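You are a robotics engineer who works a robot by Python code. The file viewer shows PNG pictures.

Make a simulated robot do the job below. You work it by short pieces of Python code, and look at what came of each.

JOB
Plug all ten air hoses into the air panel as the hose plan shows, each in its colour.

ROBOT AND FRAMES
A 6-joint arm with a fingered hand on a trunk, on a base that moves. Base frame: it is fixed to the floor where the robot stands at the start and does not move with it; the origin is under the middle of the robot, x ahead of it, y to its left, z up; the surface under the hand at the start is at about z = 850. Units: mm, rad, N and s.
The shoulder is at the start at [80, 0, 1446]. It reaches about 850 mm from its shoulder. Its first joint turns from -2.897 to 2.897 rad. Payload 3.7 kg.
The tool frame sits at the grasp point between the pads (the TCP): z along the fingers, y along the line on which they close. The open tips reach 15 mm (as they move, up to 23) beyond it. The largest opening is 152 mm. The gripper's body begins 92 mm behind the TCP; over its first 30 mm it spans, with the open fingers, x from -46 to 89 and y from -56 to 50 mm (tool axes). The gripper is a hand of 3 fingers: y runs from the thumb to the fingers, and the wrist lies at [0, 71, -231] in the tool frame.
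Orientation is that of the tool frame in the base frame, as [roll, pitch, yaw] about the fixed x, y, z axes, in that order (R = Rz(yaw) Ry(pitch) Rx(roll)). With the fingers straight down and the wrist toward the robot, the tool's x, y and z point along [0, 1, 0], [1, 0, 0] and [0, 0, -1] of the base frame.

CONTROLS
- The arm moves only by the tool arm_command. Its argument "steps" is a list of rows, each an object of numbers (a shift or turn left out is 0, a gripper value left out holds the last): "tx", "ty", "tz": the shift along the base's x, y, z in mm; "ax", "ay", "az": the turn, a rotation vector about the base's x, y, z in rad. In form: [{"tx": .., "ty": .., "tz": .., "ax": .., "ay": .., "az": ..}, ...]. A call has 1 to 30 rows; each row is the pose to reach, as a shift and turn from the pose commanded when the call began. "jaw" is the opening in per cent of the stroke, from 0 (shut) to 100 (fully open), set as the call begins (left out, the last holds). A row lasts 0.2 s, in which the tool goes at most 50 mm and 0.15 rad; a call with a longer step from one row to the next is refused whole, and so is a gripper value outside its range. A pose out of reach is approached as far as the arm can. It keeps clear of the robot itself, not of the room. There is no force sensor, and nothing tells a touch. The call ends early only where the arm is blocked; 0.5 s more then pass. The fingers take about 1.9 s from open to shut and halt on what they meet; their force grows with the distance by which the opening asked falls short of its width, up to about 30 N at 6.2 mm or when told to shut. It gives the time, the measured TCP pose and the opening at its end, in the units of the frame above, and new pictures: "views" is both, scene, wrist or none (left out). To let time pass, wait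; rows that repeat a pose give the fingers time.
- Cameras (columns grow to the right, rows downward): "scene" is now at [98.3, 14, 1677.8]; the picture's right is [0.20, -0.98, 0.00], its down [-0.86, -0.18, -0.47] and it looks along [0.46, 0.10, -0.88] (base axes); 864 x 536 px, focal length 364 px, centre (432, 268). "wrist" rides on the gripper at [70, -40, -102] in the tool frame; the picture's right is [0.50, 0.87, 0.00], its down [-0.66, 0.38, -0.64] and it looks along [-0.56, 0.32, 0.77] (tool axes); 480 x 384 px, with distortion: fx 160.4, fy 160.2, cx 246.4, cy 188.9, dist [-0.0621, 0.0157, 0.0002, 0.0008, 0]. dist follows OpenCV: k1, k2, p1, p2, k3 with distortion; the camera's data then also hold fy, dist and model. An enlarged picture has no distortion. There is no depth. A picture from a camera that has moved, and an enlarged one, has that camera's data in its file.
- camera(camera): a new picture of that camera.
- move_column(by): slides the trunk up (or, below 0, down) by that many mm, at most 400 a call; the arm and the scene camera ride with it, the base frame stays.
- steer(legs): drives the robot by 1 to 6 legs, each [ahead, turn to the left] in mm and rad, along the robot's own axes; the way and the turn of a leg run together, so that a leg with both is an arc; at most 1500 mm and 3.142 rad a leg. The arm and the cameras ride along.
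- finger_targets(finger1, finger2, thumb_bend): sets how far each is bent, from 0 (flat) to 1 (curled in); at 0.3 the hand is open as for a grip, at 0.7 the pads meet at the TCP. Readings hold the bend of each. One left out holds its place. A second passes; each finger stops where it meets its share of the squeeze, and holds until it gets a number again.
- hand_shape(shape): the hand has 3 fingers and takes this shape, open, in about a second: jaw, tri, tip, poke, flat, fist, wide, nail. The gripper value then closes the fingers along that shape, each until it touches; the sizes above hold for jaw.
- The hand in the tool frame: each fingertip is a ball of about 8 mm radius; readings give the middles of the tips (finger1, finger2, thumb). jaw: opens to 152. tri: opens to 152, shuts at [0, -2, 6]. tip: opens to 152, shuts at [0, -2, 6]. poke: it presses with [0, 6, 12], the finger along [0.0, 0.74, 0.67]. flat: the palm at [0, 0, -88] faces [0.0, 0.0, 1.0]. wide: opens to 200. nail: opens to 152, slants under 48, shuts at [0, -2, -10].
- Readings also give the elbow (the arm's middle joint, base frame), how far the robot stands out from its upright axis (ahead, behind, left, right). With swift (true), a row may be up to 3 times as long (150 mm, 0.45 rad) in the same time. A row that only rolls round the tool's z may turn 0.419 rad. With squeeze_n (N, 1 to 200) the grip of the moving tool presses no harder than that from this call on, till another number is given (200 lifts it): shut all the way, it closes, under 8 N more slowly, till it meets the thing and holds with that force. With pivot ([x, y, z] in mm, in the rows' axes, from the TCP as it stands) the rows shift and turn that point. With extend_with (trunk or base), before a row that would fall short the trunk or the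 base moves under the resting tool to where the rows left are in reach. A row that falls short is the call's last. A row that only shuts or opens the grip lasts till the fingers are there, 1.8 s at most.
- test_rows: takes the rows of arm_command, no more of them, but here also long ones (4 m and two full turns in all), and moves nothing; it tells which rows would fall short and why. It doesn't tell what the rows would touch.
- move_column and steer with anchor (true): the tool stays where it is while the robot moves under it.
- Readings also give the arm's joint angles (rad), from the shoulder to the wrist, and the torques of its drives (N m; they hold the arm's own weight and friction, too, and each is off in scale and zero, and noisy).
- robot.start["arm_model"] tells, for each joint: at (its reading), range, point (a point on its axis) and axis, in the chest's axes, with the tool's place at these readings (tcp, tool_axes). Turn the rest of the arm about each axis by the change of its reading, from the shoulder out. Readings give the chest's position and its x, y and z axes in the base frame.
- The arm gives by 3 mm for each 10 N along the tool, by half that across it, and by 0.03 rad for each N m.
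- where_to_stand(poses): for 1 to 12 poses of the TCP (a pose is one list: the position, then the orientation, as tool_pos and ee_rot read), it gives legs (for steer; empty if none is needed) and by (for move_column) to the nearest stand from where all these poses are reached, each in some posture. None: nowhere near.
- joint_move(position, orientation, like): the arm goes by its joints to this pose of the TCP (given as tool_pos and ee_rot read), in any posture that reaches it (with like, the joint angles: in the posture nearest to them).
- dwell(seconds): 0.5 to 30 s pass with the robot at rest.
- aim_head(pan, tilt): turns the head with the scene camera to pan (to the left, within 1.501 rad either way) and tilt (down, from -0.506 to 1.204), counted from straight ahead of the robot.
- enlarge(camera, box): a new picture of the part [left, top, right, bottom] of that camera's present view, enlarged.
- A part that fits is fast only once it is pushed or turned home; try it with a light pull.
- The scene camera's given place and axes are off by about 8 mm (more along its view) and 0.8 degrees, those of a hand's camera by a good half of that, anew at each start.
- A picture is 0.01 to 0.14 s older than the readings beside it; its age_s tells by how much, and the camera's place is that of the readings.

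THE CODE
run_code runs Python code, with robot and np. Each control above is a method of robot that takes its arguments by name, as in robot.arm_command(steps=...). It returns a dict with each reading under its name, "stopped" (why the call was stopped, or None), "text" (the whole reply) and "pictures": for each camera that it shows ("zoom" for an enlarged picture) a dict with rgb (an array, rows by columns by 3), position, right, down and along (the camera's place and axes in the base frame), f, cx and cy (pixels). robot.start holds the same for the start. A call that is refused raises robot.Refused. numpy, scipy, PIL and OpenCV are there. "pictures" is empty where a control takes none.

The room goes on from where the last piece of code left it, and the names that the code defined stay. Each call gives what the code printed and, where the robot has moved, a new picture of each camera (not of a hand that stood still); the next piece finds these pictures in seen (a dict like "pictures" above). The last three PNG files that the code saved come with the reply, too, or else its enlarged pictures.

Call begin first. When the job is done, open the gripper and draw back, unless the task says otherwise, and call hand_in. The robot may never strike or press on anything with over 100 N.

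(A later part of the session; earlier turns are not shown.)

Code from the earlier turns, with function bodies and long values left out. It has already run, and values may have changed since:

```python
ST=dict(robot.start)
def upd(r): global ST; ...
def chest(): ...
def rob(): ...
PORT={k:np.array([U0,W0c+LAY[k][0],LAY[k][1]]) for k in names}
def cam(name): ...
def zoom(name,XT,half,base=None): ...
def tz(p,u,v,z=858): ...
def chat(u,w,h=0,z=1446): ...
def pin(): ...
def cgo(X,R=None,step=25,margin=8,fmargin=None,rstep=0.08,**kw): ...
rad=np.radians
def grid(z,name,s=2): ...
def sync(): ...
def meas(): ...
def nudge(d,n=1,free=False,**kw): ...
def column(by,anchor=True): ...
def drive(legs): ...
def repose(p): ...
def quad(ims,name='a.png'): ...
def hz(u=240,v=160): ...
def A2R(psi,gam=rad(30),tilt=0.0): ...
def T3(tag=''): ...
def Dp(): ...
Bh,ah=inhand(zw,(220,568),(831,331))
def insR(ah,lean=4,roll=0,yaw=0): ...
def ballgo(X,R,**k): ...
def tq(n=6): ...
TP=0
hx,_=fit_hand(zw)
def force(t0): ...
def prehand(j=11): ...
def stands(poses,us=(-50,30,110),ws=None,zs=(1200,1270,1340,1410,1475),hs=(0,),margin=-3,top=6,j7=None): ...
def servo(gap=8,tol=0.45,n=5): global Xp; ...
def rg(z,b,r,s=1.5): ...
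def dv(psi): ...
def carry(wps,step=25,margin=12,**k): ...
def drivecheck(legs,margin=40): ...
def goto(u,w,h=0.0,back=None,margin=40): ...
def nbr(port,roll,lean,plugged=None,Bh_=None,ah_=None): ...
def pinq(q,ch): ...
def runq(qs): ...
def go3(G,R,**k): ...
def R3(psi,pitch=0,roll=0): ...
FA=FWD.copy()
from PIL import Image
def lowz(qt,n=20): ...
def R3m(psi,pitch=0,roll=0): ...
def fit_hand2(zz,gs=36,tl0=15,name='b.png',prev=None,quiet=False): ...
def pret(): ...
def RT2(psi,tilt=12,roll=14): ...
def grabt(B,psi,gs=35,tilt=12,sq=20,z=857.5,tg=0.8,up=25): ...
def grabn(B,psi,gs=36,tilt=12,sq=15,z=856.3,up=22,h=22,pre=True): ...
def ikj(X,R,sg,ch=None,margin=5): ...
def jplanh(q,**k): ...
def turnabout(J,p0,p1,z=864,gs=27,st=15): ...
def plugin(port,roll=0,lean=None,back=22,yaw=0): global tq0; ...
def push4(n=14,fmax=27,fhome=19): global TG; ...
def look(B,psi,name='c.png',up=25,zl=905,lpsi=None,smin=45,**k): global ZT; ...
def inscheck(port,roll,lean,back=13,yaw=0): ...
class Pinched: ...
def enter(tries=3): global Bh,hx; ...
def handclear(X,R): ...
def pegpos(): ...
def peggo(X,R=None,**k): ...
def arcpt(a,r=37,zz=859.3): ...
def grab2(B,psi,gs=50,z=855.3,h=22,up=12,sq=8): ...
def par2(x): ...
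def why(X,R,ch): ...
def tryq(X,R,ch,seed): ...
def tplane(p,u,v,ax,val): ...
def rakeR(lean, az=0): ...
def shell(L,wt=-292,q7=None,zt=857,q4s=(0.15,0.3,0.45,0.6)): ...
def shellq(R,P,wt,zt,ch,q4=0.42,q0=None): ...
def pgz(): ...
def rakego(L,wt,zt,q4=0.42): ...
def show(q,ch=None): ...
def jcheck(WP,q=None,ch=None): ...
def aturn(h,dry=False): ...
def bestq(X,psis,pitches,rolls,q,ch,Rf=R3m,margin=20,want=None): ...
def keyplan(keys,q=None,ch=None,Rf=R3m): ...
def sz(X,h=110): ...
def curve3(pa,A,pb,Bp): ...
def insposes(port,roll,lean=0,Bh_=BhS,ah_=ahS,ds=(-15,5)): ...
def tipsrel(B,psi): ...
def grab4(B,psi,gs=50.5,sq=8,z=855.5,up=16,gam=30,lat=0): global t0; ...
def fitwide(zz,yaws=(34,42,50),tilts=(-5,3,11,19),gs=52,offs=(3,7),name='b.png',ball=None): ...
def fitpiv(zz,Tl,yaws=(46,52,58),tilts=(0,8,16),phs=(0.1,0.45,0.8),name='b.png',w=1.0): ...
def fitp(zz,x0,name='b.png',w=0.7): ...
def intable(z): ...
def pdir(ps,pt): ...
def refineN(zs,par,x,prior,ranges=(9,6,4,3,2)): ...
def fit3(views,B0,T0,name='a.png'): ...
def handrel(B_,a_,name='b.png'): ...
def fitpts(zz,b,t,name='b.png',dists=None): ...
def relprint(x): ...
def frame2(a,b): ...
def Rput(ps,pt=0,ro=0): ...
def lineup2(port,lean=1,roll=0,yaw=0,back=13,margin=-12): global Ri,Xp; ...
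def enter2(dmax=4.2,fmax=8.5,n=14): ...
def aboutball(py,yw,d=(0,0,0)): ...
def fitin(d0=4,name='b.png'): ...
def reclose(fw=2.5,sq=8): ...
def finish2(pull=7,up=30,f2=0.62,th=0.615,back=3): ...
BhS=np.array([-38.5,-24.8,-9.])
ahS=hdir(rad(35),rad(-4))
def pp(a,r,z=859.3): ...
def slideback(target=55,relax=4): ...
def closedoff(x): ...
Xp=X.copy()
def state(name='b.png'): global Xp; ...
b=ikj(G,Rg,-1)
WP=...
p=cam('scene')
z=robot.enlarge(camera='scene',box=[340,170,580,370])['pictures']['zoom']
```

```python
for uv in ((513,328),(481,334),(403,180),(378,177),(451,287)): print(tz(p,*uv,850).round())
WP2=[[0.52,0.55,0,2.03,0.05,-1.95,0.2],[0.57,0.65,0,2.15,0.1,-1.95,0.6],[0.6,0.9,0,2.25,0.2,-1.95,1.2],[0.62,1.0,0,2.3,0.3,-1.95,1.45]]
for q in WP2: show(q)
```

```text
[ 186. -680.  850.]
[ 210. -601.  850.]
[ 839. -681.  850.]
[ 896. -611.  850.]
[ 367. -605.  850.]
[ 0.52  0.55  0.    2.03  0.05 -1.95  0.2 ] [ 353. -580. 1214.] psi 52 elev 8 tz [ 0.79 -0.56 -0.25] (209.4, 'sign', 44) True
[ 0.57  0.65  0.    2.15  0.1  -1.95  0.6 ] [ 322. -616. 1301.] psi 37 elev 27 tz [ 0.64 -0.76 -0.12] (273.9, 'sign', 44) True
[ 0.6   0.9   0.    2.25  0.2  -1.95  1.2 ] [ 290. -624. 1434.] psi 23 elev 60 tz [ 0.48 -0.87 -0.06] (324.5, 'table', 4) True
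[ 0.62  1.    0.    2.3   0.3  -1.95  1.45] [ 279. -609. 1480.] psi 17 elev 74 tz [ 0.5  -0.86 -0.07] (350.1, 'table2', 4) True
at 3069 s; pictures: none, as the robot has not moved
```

```python
runq(jcheck(WP2[:2]));upd(robot.dwell(seconds=1));T3(Dp());ims=[robot.enlarge(camera='scene',box=[340,170,640,400])['pictures']['zoom']['rgb']]
runq(jcheck(WP2[2:]));upd(robot.dwell(seconds=2));T3(Dp());ims.append(robot.enlarge(camera='scene',box=[340,170,640,400])['pictures']['zoom']['rgb']);quad(ims)
```

```text
worst (173.7, 'sign', 12)
27.1 3076.6 16.1 [0.75, 0.75, 0.56] [[10.0, 6.1, -13.1], [-9.2, 4.7, -13.4], [0.3, -20.4, -9.5]]
worst (280.1, 'table', 4)
27.1 3082.9 15.8 [0.75, 0.75, 0.56] [[8.6, 5.2, -13.8], [-9.2, 4.7, -13.4], [0.3, -20.4, -9.5]]
at 3083 s; pictures: scene, wrist, a.png
```

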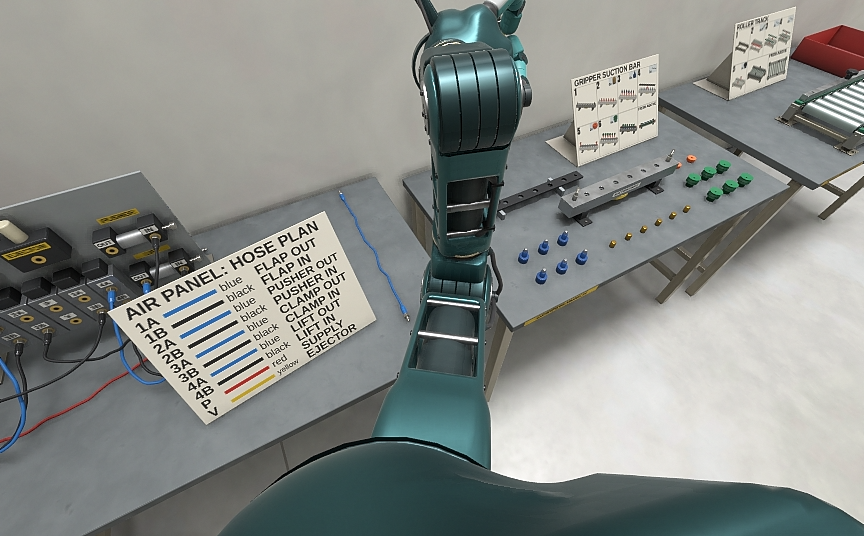

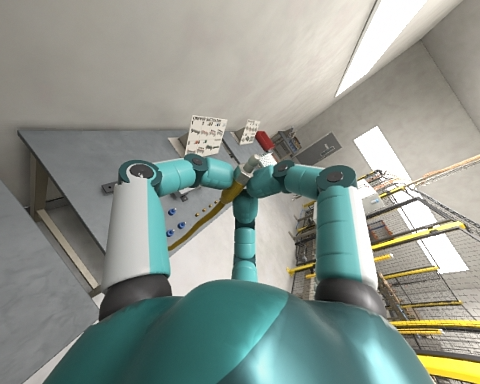

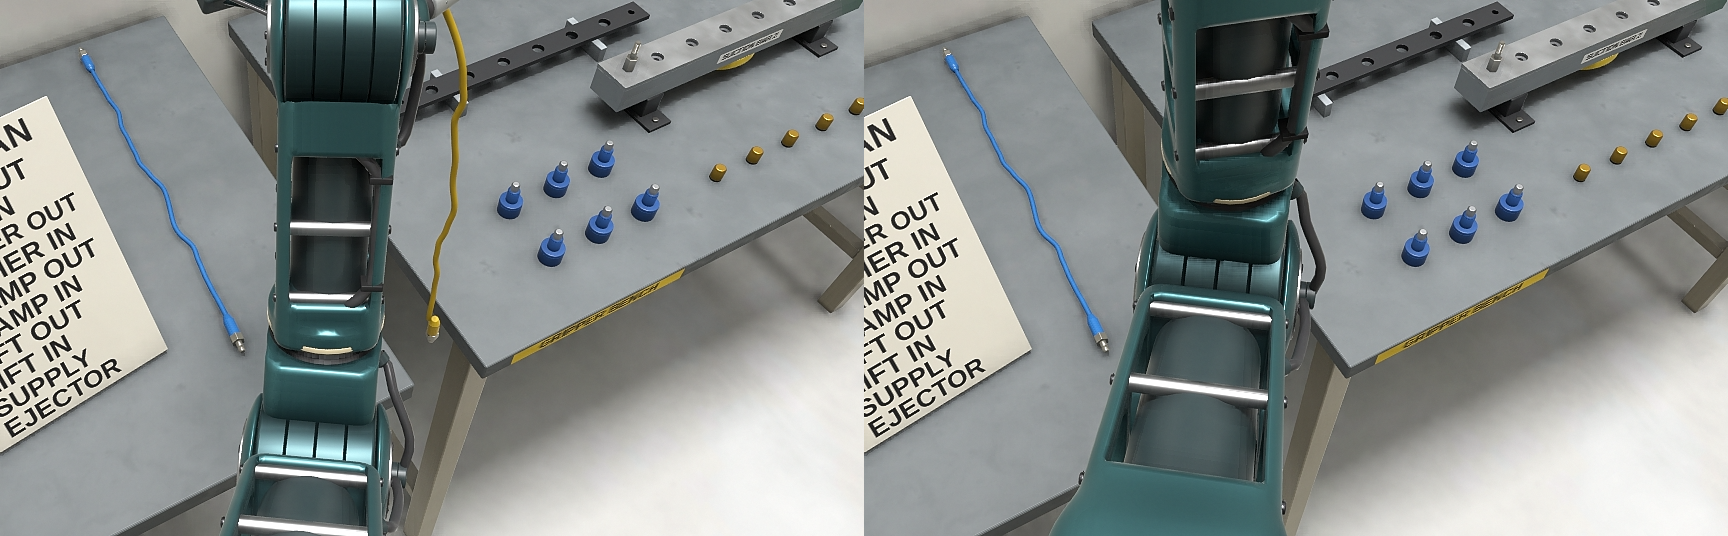

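```python
Image.fromarray(hz(245,180)['rgb']).save('a.png')
aturn(np.pi/2)
drivecheck([[610,0]],margin=30);drive([[610,0]]);print(rob().round(2),pin()[0].round());T3(Dp())
aturn(0);T3(Dp());upd(robot.aim_head(pan=0,tilt=0.9));Image.fromarray(hz(245,180)['rgb']).save('b.png')
```

```text
end q [ 2.25  1.06  0.    1.83  0.32 -1.56  1.32] 0.08222299896519214
rob [-212.66 -276.05    1.53] hand [ 268. -624. 1479.] None
[-197.43  320.26    1.55] [ 290.  -21. 1481.]
27.1 3099.2 15.8 [0.75, 0.75, 0.56] [[8.6, 5.2, -13.8], [-9.2, 4.7, -13.4], [0.3, -20.4, -9.5]]
end q [ 0.65  1.01  0.    2.28  0.29 -1.95  1.44] 0.05812613760540852
rob [-193.27  320.67    0.  ] hand [ 291.  -22. 1479.] None
27.1 3112.2 15.7 [0.75, 0.75, 0.56] [[8.6, 5.2, -13.8], [-9.2, 4.7, -13.4], [0.3, -20.4, -9.5]]
at 3114 s; pictures: scene, wrist, a.png, b.png
```

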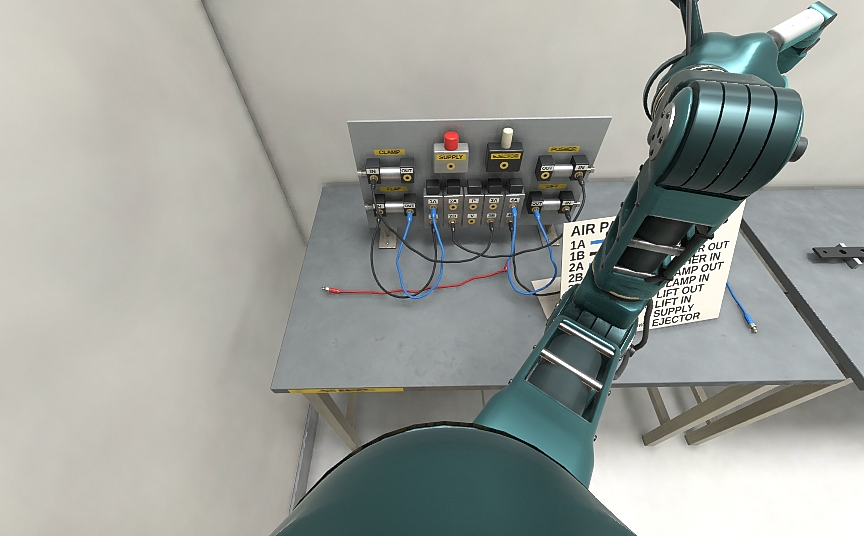

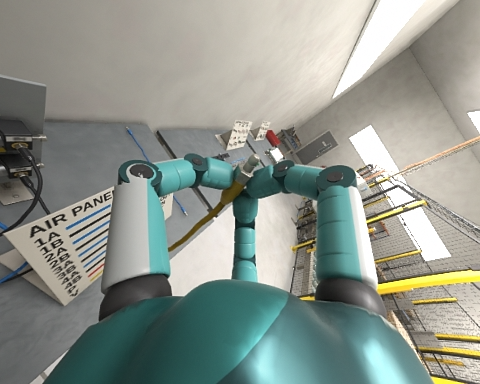

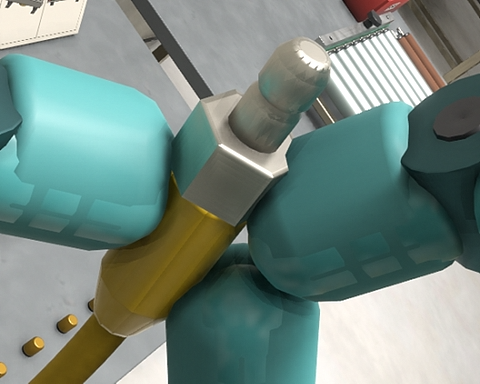

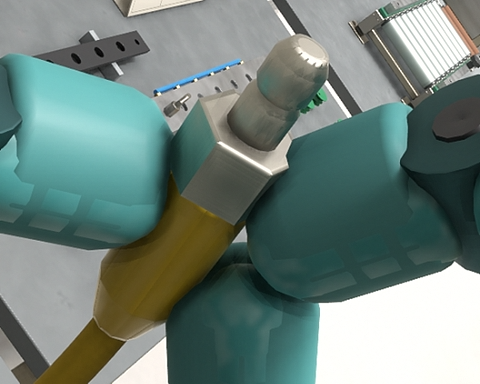

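```python
keys=[([350,300,1470],(0,20,-20,40),(75,60,85),(-60,-90,-30,0,30,60,90)),
([340,590,1440],(-20,0,-40,20,40),(75,60,85),(-60,-90,-30,0,30,60,90)),
([340,590,1365],(-40,-20,0,-60,20),(70,60,50),(-60,-90,-30,0,30,60,90)),
([340,480,1345],(-60,-40,-75,-20),(60,50,70,40),(-60,-90,-30,0,30,60,90)),
([340,360,1285],(-75,-60,-90,-45),(50,40,30,60),(-60,-90,-45,-30,0,30,60,90)),
([340,250,1175],(-80,-65,-90),(35,25,15,45),(-60,-45,-30,-15,0,30,60)),
([335,180,1045],(-80,-65,-90),(20,10,0),(-45,-30,-15,0,15,30)),
([330,145,940],(-75,-65),(5,0),(-15,0,15)),
([330,140,880],(-70,-65),(0,),(0,))]
WP=keyplan(keys,Rf=R3)
for q in WP: show(q)
```

```text
[350, 300, 1470] (0, 75, 30) [ 0.55  1.01  0.    2.02  1.77 -1.68  1.71] 0.32
[340, 590, 1440] (-20, 75, 90) [-0.08  0.88  0.    1.73  1.87 -1.55  1.25] 0.46
[340, 590, 1365] (-20, 70, 90) [-0.08  0.7   0.    1.71  1.89 -1.56  1.14] 0.45
[340, 480, 1345] (-40, 60, 90) [ 0.15  0.47  0.    2.05  1.82 -1.35  1.34] 0.52
[340, 360, 1285] (-60, 50, 90) [ 0.4   0.21  0.    2.13  1.84 -1.23  1.28] 0.43
[340, 250, 1175] (-65, 35, 60) [ 0.56  0.07  0.    2.21  1.36 -1.12  1.67] 0.36
[335, 180, 1045] (-65, 20, 30) [ 0.57  0.14  0.    2.01  0.88 -1.23  2.02] 0.56
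[330, 145, 940] (-75, 5, 15) [ 0.56  0.23  0.    1.65  0.66 -1.17  2.24] 0.73
[330, 140, 880] (-65, 0, 0) [ 0.52  0.43  0.    1.22  0.58 -1.26  2.11] 0.75
[ 0.55  1.01  0.    2.02  1.77 -1.68  1.71] [ 350.  300. 1470.] psi -0 elev 75 tz [ 0.84  0.5  -0.22] (283.8, 'sign', 4) True
[-0.08  0.88  0.    1.73  1.87 -1.55  1.25] [ 340.  590. 1440.] psi -20 elev 75 tz [ 0.34  0.94 -0.  ] (207.0, 'wallL', 33) True
[-0.08  0.7   0.    1.71  1.89 -1.56  1.14] [ 340.  590. 1365.] psi -20 elev 70 tz [ 0.34  0.94 -0.  ] (207.5, 'wallL', 33) True
[ 0.15  0.47  0.    2.05  1.82 -1.35  1.34] [ 340.  480. 1345.] psi -40 elev 60 tz [ 0.64  0.77 -0.  ] (240.4, 'table', 4) True
[ 0.4   0.21  0.    2.13  1.84 -1.23  1.28] [ 340.  360. 1285.] psi -60 elev 50 tz [ 0.87  0.5  -0.  ] (261.0, 'table', 4) True
[ 0.56  0.07  0.    2.21  1.36 -1.12  1.67] [ 340.  250. 1175.] psi -65 elev 35 tz [ 0.91  0.11 -0.41] (193.4, 'sign', 12) True
[ 0.57  0.14  0.    2.01  0.88 -1.23  2.02] [ 335.  180. 1045.] psi -65 elev 20 tz [ 0.58 -0.06 -0.81] (112.9, 'sign', 12) True
[ 0.56  0.23  0.    1.65  0.66 -1.17  2.24] [330. 145. 940.] psi -75 elev 5 tz [ 0.27 -0.01 -0.96] (40.8, 'sign', 44) True
[ 0.52  0.43  0.    1.22  0.58 -1.26  2.11] [330. 140. 880.] psi -65 elev 0 tz [ 0.  0. -1.] (21.5, 'table', 36) True
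at 3114 s; pictures: none, as the robot has not moved
```

```python
WP0=keyplan([([300,100,1490],(10,0,20),(75,80),(-15,0,-30)),([320,220,1490],(0,10),(75,80),(15,0,30)),([330,400,1480],(0,-10),(75,80),(60,45,30)),([340,590,1450],(-20,),(75,),(90,))],Rf=R3)
qs=jcheck(WP0);P_=np.array([pinq(q,chest())[0] for q in qs]);print(P_[:,0].max(),P_[:,2].min())
assert P_[:,0].max()<365 and P_[:,2].min()>1440
runq(qs);upd(robot.dwell(seconds=3));T3(Dp())
```

```text
[300, 100, 1490] (10, 80, -30) [ 0.86  1.05  0.    2.34  1.26 -1.83  1.85] 0.18
[320, 220, 1490] (0, 75, 0) [ 0.67  1.11  0.    2.31  1.44 -1.82  2.03] 0.19
[330, 400, 1480] (0, 75, 30) [ 0.31  1.02  0.    2.25  1.55 -1.66  1.94] 0.32
[340, 590, 1450] (-20, 75, 90) [-0.08  0.9   0.    1.73  1.87 -1.55  1.27] 0.46
worst (207.0, 'wallL', 33)
343.7400121518804 1449.9739052647817
25.4 3127.3 15.5 [0.75, 0.75, 0.56] [[8.6, 5.2, -13.8], [-9.2, 4.7, -13.4], [-0.8, -18.9, -9.0]]
at 3127 s; pictures: scene, wrist
```

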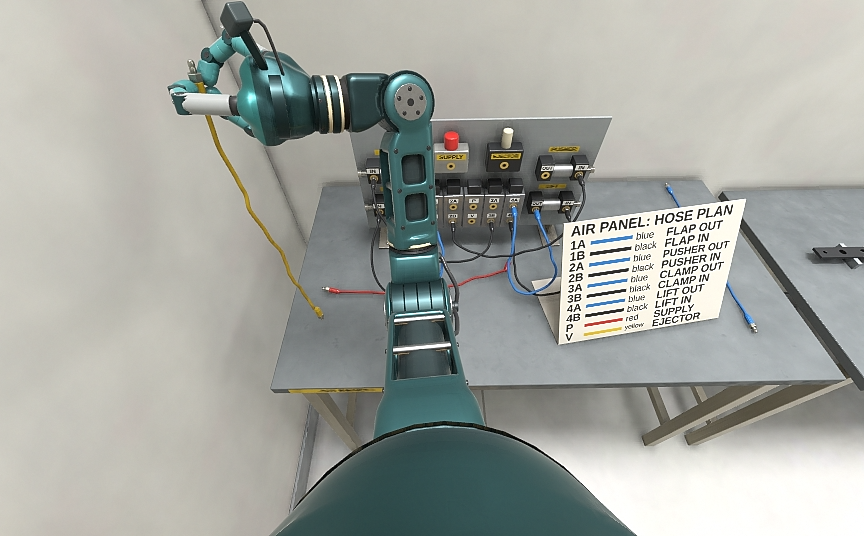

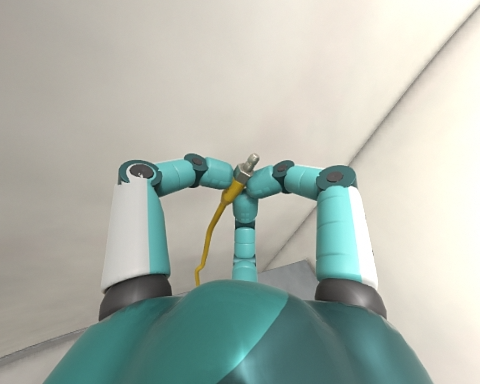

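```python
keys=[([340,572,1400],(-20,),(72,),(90,)),([340,565,1368],(-25,),(70,),(90,)),([340,470,1350],(-40,),(60,),(90,)),([340,350,1300],(-60,),(50,),(90,)),([340,240,1200],(-65,),(35,),(60,)),([335,170,1060],(-65,),(20,),(30,)),([330,140,940],(-70,),(5,),(15,)),([330,138,882],(-65,),(0,),(0,))]
WP=keyplan(keys,Rf=R3);ims=[]
def sz2(): return zoom('scene',[340,520,860],90)['rgb']
runq(jcheck(WP[:2]));upd(robot.dwell(seconds=1));ims.append(sz2())
for q in WP[2:5]: runq(jcheck([q]));ims.append(sz2())
quad(ims);T3(Dp())
```

```text
[340, 572, 1400] (-20, 72, 90) [-0.04  0.78  0.    1.74  1.91 -1.57  1.21] 0.44
[340, 565, 1368] (-25, 70, 90) [-0.03  0.66  0.    1.82  1.86 -1.52  1.19] 0.49
[340, 470, 1350] (-40, 60, 90) [ 0.17  0.48  0.    2.05  1.84 -1.36  1.36] 0.52
[340, 350, 1300] (-60, 50, 90) [ 0.43  0.25  0.    2.14  1.84 -1.23  1.34] 0.42
[340, 240, 1200] (-65, 35, 60) [ 0.59  0.13  0.    2.25  1.34 -1.16  1.77] 0.32
[335, 170, 1060] (-65, 20, 30) [ 0.59  0.17  0.    2.03  0.89 -1.28  2.05] 0.54
[330, 140, 940] (-70, 5, 15) [ 0.59  0.27  0.    1.6   0.74 -1.23  2.14] 0.77
[330, 138, 882] (-65, 0, 0) [ 0.53  0.43  0.    1.22  0.59 -1.26  2.11] 0.74
worst (213.1, 'wallL', 33)
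worst (241.2, 'table', 4)
worst (241.5, 'table', 4)
worst (197.9, 'sign', 12)
25.4 3138.4 15.4 [0.76, 0.75, 0.56] [[8.6, 5.2, -13.8], [-9.2, 4.7, -13.4], [-0.8, -18.9, -9.0]]
at 3138 s; pictures: scene, wrist, a.png
```

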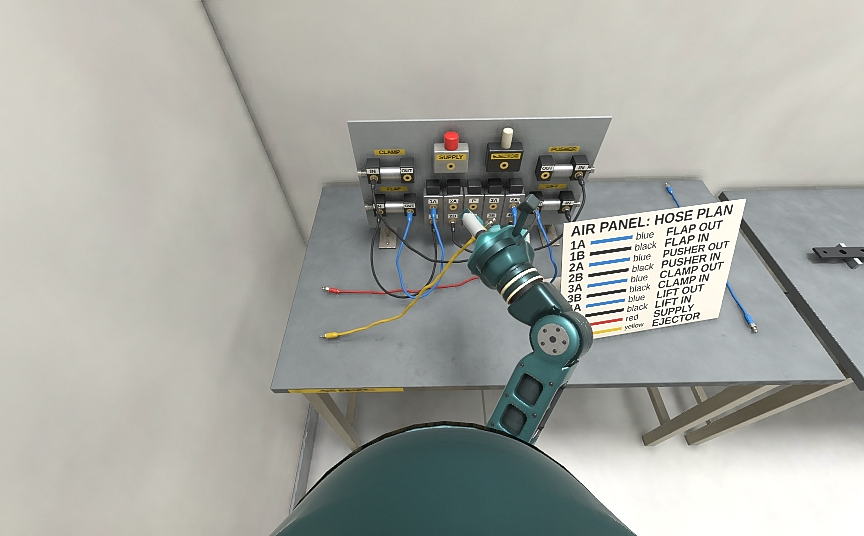

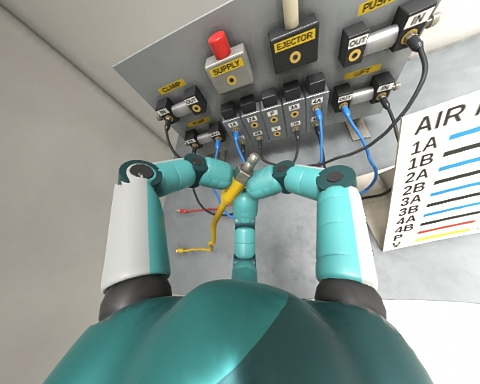

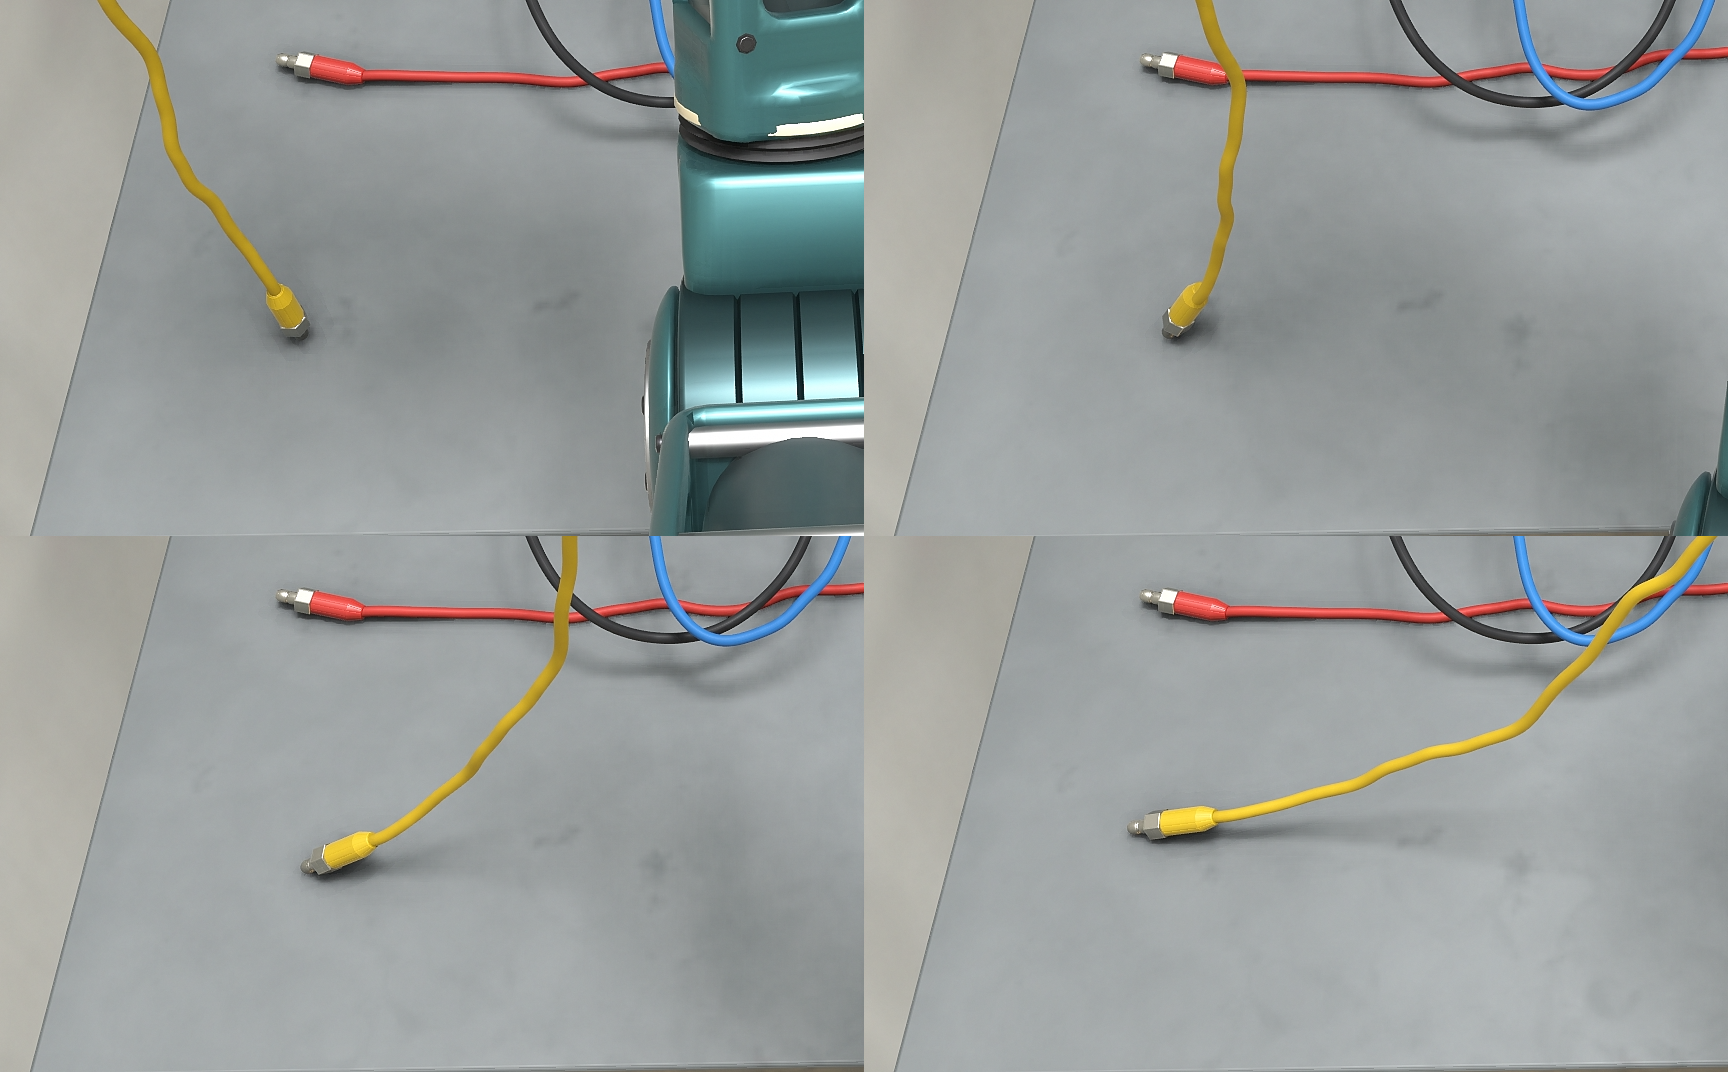

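```python
runq(jcheck(WP[5:]));t0=tq(1);Image.fromarray(hz(245,180)['rgb']).save('b.png');X,R=pin();nudge([0,0,860.5-X[2]],4);print(meas().round(1),force(t0).round(0))
upd(robot.arm_command(steps=[{}]*5,jaw=18));nudge([0,0,35],4);T3(Dp())
z=repose(zoom('wrist',X*[1,1,0]+[0,0,857],55));ZT=z;grid(z,'a.png',1.5)
```

```text
worst (16.3, 'sign', 44)
[330.7 135.5 860.7] [ 1.  0. -0.]
38.2 3151.8 28.1 [0.69, 0.68, 0.55] [[18.8, 10.8, -9.9], [-18.8, 11.1, -9.1], [-0.3, -22.3, -9.9]]
at 3152 s; pictures: scene, wrist, b.png, a.png
```

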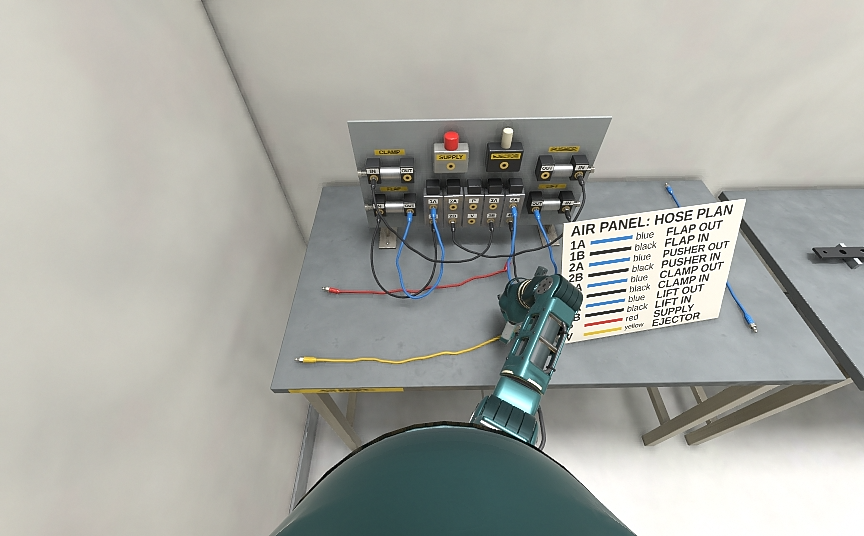

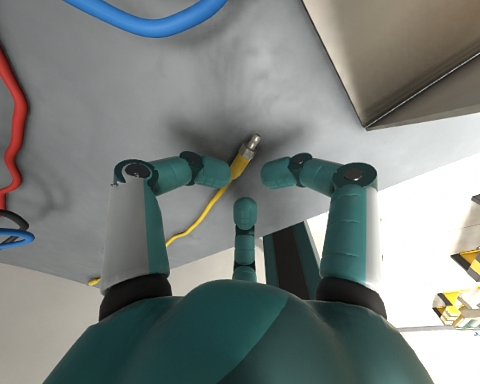

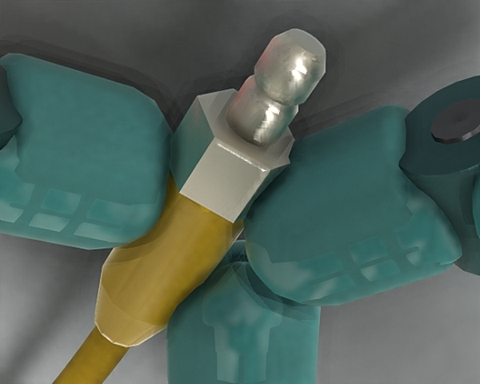

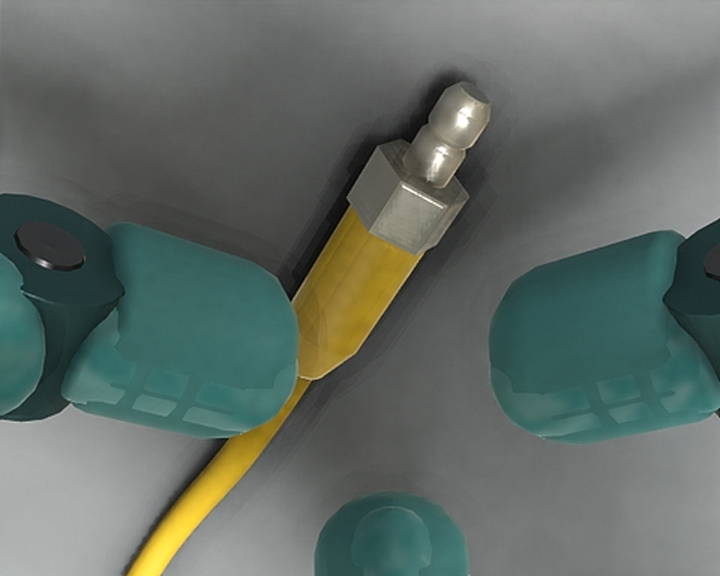

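```python
FWD=FA
B,psi=rg(ZT,(462,115),(305,375));B,psi,s=fit_table2(ZT,B,psi,'c.png')
cgo(pin()[0]+[-20,30,90])
Rg=A2R(psi,rad(30),0);G=B-39.5*dv(psi)
with Pinched():
    o=stands([(G,Rg),(G+[0,0,70],Rg)]+insposes('V',0,lean=6,ds=(-15,12)),us=(-60,-20,20),ws=(321,365,400),zs=(1400,1440,1470),j7=-1,margin=-12)
print(BhS,ahS,nbr('V',0,6,Bh_=BhS,ah_=ahS),[ (r,nbr('V',r,6,Bh_=BhS,ah_=ahS)) for r in (-8,-4,4,8)])
```

```text
rough [344.6 109.5 856.6] -63.1 49.2
table fit [344.8 109.2 856.6] psi -64.8 pitch 0.2 score 76
(0.21, -60, 365, 0, 1470, array([ 0.42,  0.27,  0.  ,  1.15, -0.68, -1.57, -1.33]))
(0.21, -20, 365, 0, 1470, array([ 0.47,  0.15,  0.  ,  1.32, -0.69, -1.58, -1.4 ]))
(0.2, -60, 400, 0, 1440, array([ 0.5 ,  0.3 ,  0.  ,  1.22, -0.69, -1.6 , -1.46]))
(np.float64(0.19), -60, 400, 0, 1470, array([ 0.5 ,  0.33,  0.  ,  1.06, -0.7 , -1.5 , -1.38]))
(0.14, 20, 321, 0, 1470, array([ 0.4 , -0.02,  0.  ,  1.53, -0.68, -1.66, -1.37]))
(0.13, -60, 321, 0, 1470, array([ 0.31,  0.22,  0.  ,  1.23, -0.67, -1.66, -1.26]))
[-38.5 -24.8  -9. ] [-0.817 -0.572 -0.07 ] (-4.6, '2B', 13) [(-8, (-9.3, '2B', 12)), (-4, (-6.5, '2B', 13)), (4, (-5.5, '3B', 22)), (8, (-7.4, '3B', 21))]
at 3153 s; pictures: scene, wrist, c.png
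```

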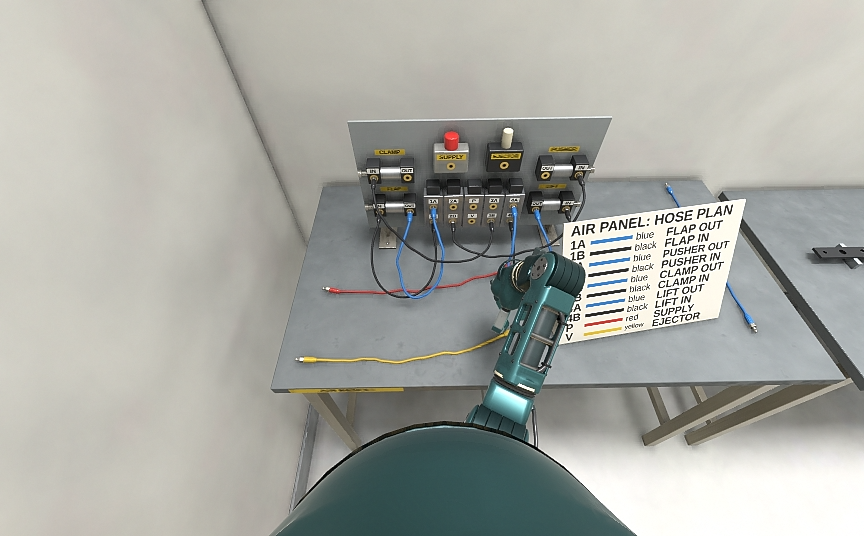

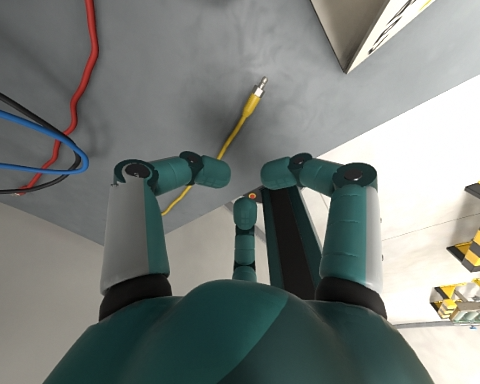

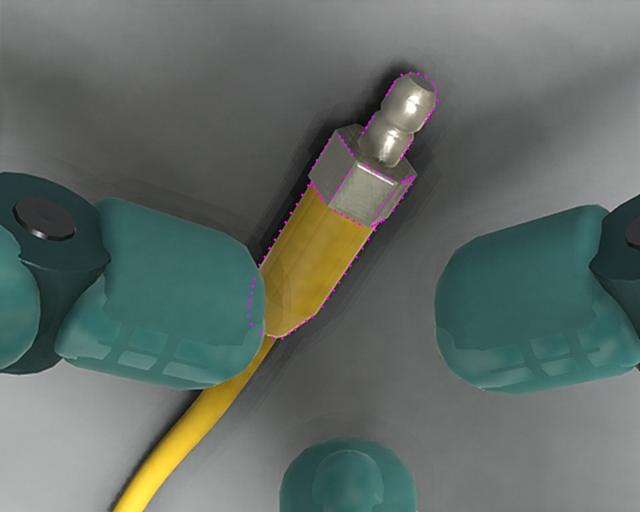

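```python
print(np.round(ST['joint angles'],2))
jplanh(np.array([0.1,0.45,0,2.1,0.2,-1.9,0.5]));jplanh(np.array([0.1,0.45,0,2.1,-0.4,-1.9,-1.2]));column(1468-chest()[0][2],anchor=False)
goto(-35,370,0);prehand(14)
Rg=A2R(psi,rad(30),0);G=B-39.5*dv(psi)+[0,0,85]
b=ikj(G,Rg,-1);print(b);jplanh(b[1]);sync()
B,psi=look(B,psi,up=20)
```

```text
[ 0.49  0.38  0.    1.71  0.54 -1.61  2.38]
Traceback (most recent call last):
  File "code547", line 3, in <module>
    goto(-35,370,0);prehand(14)
    ~~~~^^^^^^^^^^^
  File "code181", line 17, in goto
    legs=steplegs(u,w,h,back);drivecheck(legs,margin);r=drive(legs);print('rob',rob().round(2));assert not r['stopped']
                              ~~~~~~~~~~^^^^^^^^^^^^^
  File "code181", line 8, in drivecheck
    assert worst[0]>margin,worst
           ^^^^^^^^^^^^^^^
AssertionError: (23.4, 'parts2', 24, -35, 370)
at 3167 s; pictures: scene, wrist
```

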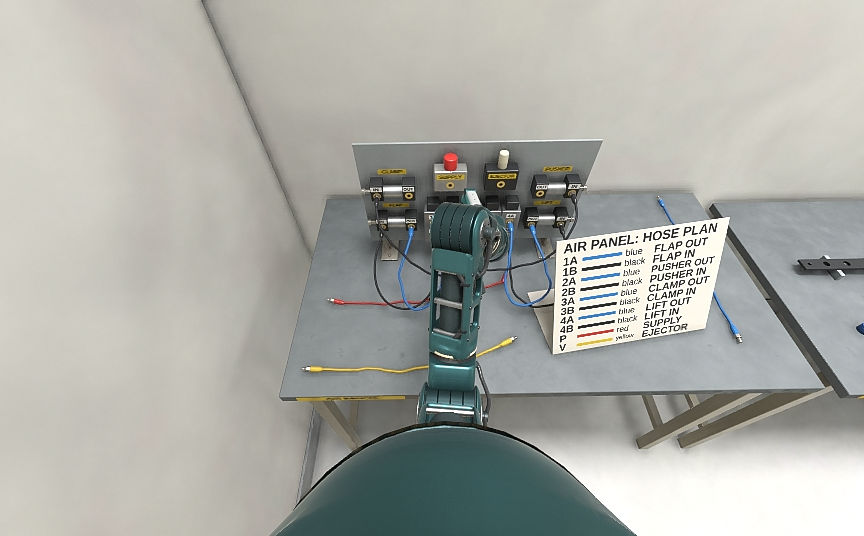

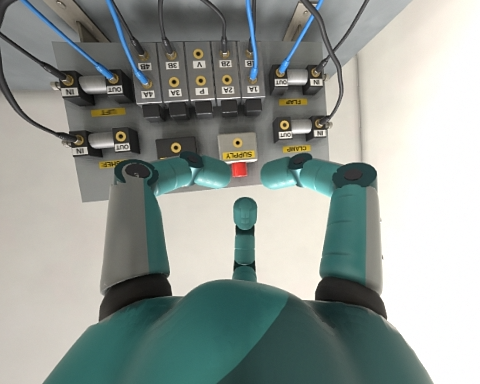

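```python
QT=np.array([0.15,0.1,0,2.2,-0.5,-1.93,-1.3]);show(QT);show(QT,chat(-35,370,0,1468))
jplanh(QT);goto(-35,370,0);prehand(14)
Rg=A2R(psi,rad(30),0);G=B-39.5*dv(psi)+[0,0,85]
b=ikj(G,Rg,-1);print(b);jplanh(b[1]);sync()
B,psi=look(B,psi,up=20)
```

```text
[ 0.15  0.1   0.    2.2  -0.5  -1.93 -1.3 ] [ 278.  230. 1078.] psi -63 elev 13 tz [ 0.59  0.08 -0.8 ] (205.0, 'sign', 32) True
[ 0.15  0.1   0.    2.2  -0.5  -1.93 -1.3 ] [ 436.  279. 1079.] psi -63 elev 13 tz [ 0.59  0.08 -0.8 ] (137.8, 'parts', 21) True
rob [-37.6  370.13  -0.01]
32.5 3176.6 27.8 [1.0, 0.71, 0.56] [[-18.8, -11.2, -47.6], [-16.4, 9.1, -9.2], [-0.2, -19.1, -10.4]]
(0.17, array([ 0.447,  0.187,  0.   ,  1.61 , -0.72 , -1.841, -1.602]))
table fit [347.4 108.5 856.5] psi -64.6 pitch 0.2 score 69
at 3183 s; pictures: scene, wrist, c.png
```

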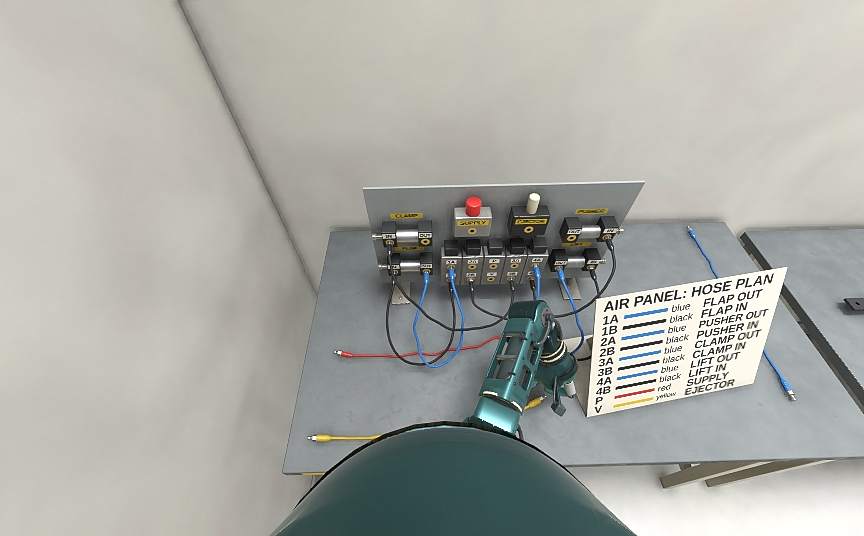

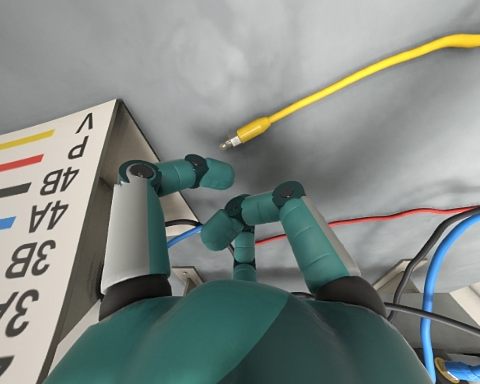

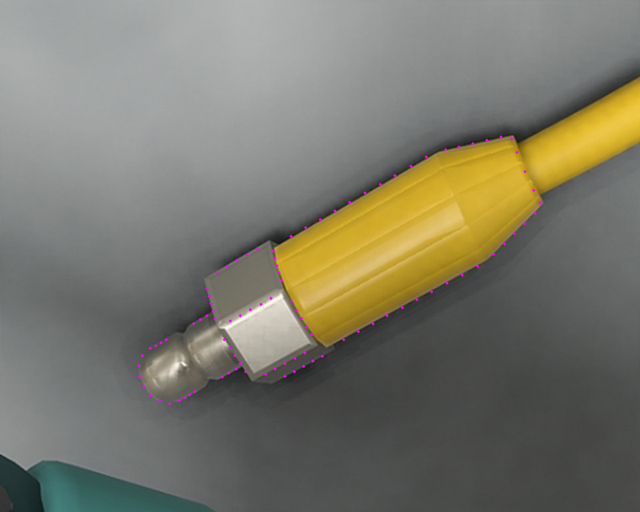

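```python
s=grabn(B,psi,gs=39.5,tilt=0,sq=15,z=856.6,up=22,h=25,pre=False);print(s)
```

```text
dz [ 0.8 -1.2  0.2]
25.3 3186.9 6.0 [0.84, 0.72, 0.59] [[-7.3, -4.5, -21.5], [-12.8, 8.0, -10.1], [-0.4, -14.1, -10.0]]
23.3 3187.9 2.2 [0.86, 0.72, 0.6] [[-9.2, -6.3, -23.0], [-13.1, 7.1, -11.3], [0.7, -11.7, -11.5]]
23.8 3190.6 25.7 [1.0, 0.72, 0.6] [[-19.0, -11.3, -46.7], [-12.8, 8.3, -10.3], [-0.2, -11.9, -10.7]]
hand fit [-38.3 -23.3  -8. ] yaw 34.7 tilt -4.2 gs 38.1 off [-0.6  0.1  5.3] score 55
54.97184188109037
at 3191 s; pictures: scene, wrist, a.png, b.png
```

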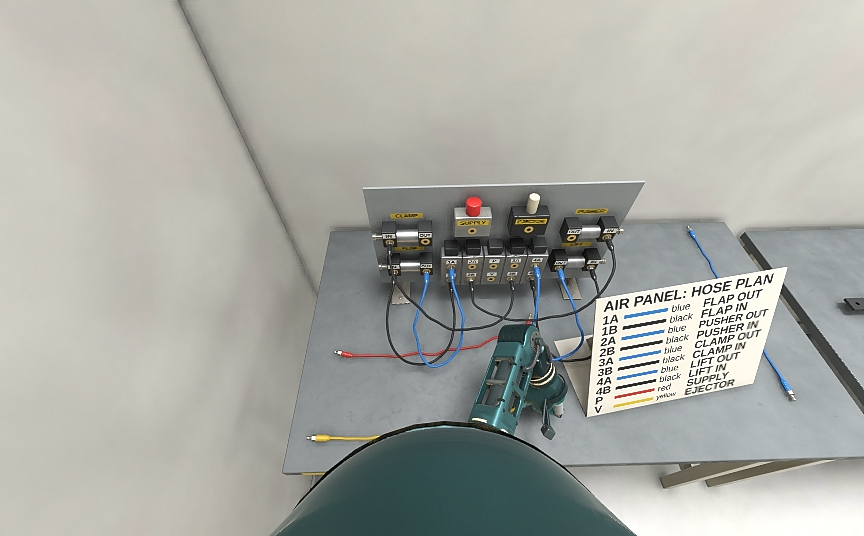

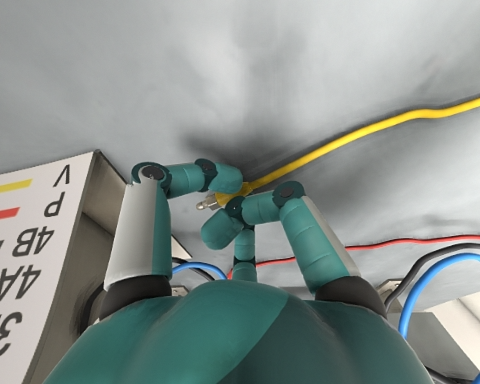

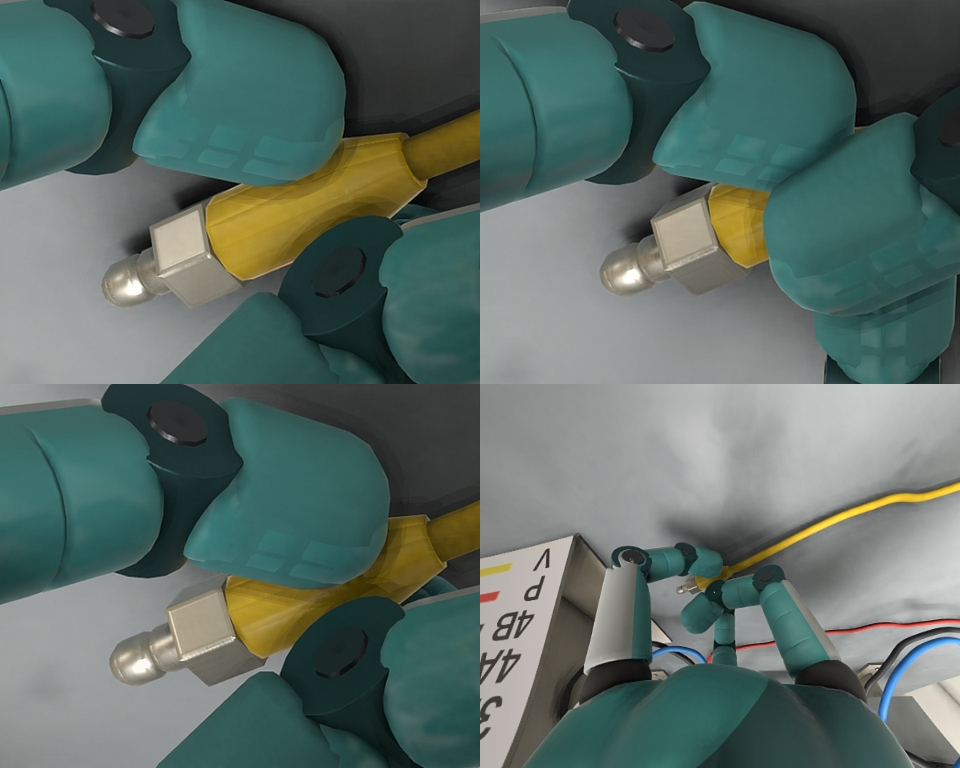

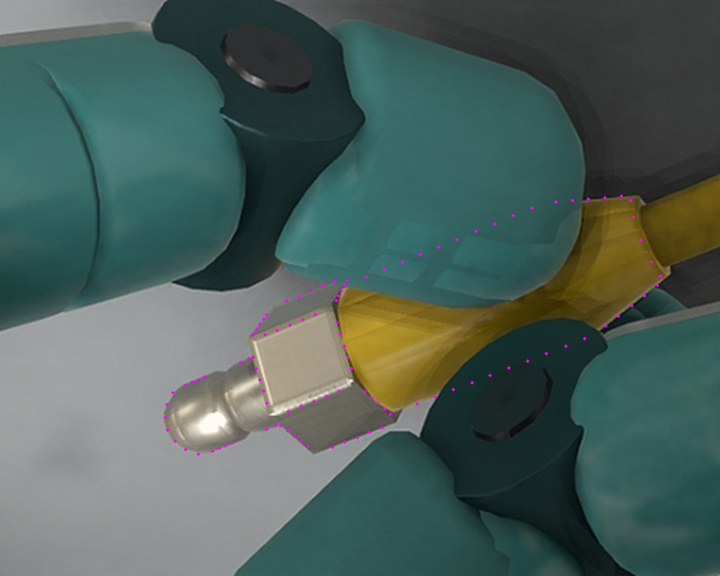

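```python
print(TP);TP=0.0
carry([([350,175,935],-45,2,0),([420,210,1000],-20,6,0),([500,216,1020],-3,8,0)],margin=8)
s=fit_hand2(hz(218,192),39,0,prev=hx);T3(Dp());print(pin()[0].round(),np.round(ST['joint angles'],2))
Image.fromarray(zoom('scene',[430,330,900],170)['rgb']).save('a.png')
```

```text
0
[([350.0, 175.0, 935.0], -45, 2, 0, 0.34), ([420.0, 210.0, 1000.0], -20, 6, 0, 0.38), ([500.0, 216.0, 1020.0], -3, 8, 0, 0.51)] [ 0.21  0.34  0.    1.66 -0.51 -1.4  -2.29]
hand fit [-36.7 -23.8 -10.1] yaw 35.5 tilt -4.8 gs 37.2 off [-0.  -0.5  3.6] score 56
23.8 3194.6 25.9 [1.0, 0.72, 0.93] [[-19.0, -11.3, -46.7], [-12.8, 8.3, -10.3], [-0.2, -11.9, -10.7]]
[ 500.  216. 1020.] [ 0.21  0.34  0.    1.66 -0.5  -1.4  -2.28]
at 3195 s; pictures: scene, wrist, b.png, a.png
```

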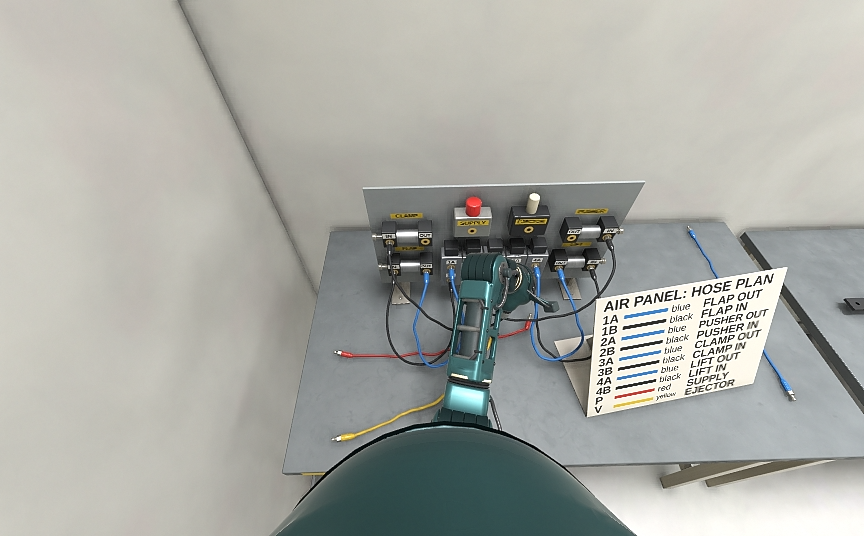

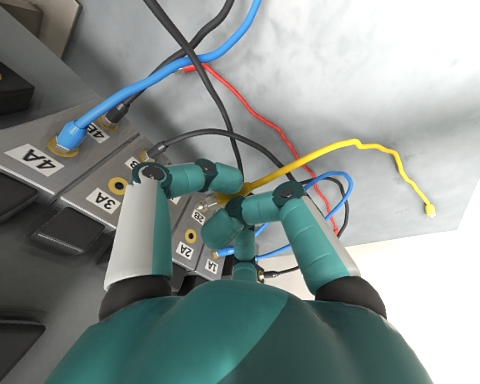

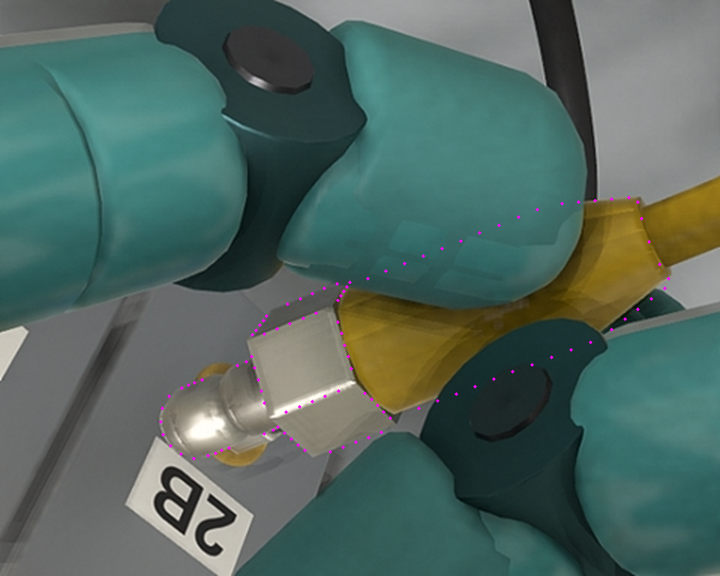

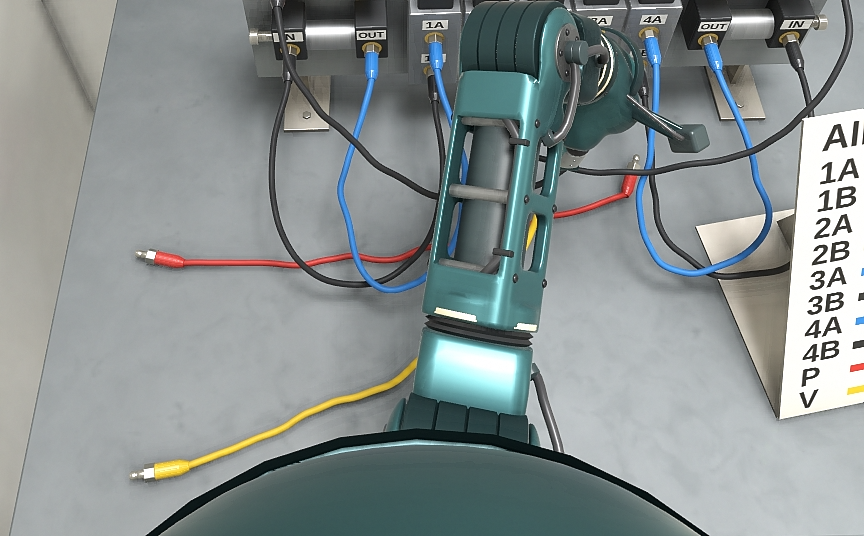

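```python
Ri=insR(ah,6,0,0);ballgo(PORT['V']+[-22,0,22],Ri,step=10,margin=-12,fmargin=-25)
lineup2('V',6,0,0,13);tq0=tq(2);print(servo(),Xp.round(1),PORT['V'].round(1));Image.fromarray(hz(205,200)['rgb']).save('a.png')
```

```text
ring [618.3 214.6 952.4] 51
hand fit [-36.6 -24.2  -9. ] yaw 36.2 tilt -3.1 gs 37.4 off [ 0.  -0.3  3.5] score 50
dir [ 0.99 -0.    0.16]
servo err [0.7 1.1 0.3]
servo err [0.2 0.5 0.6]
servo err [-0.5  0.1 -0.5]
servo err [-0.3  0.  -0.4]
True [618.  215.9 952.3] [618.9 215.8 953.6]
at 3201 s; pictures: scene, wrist, b.png, a.png
```

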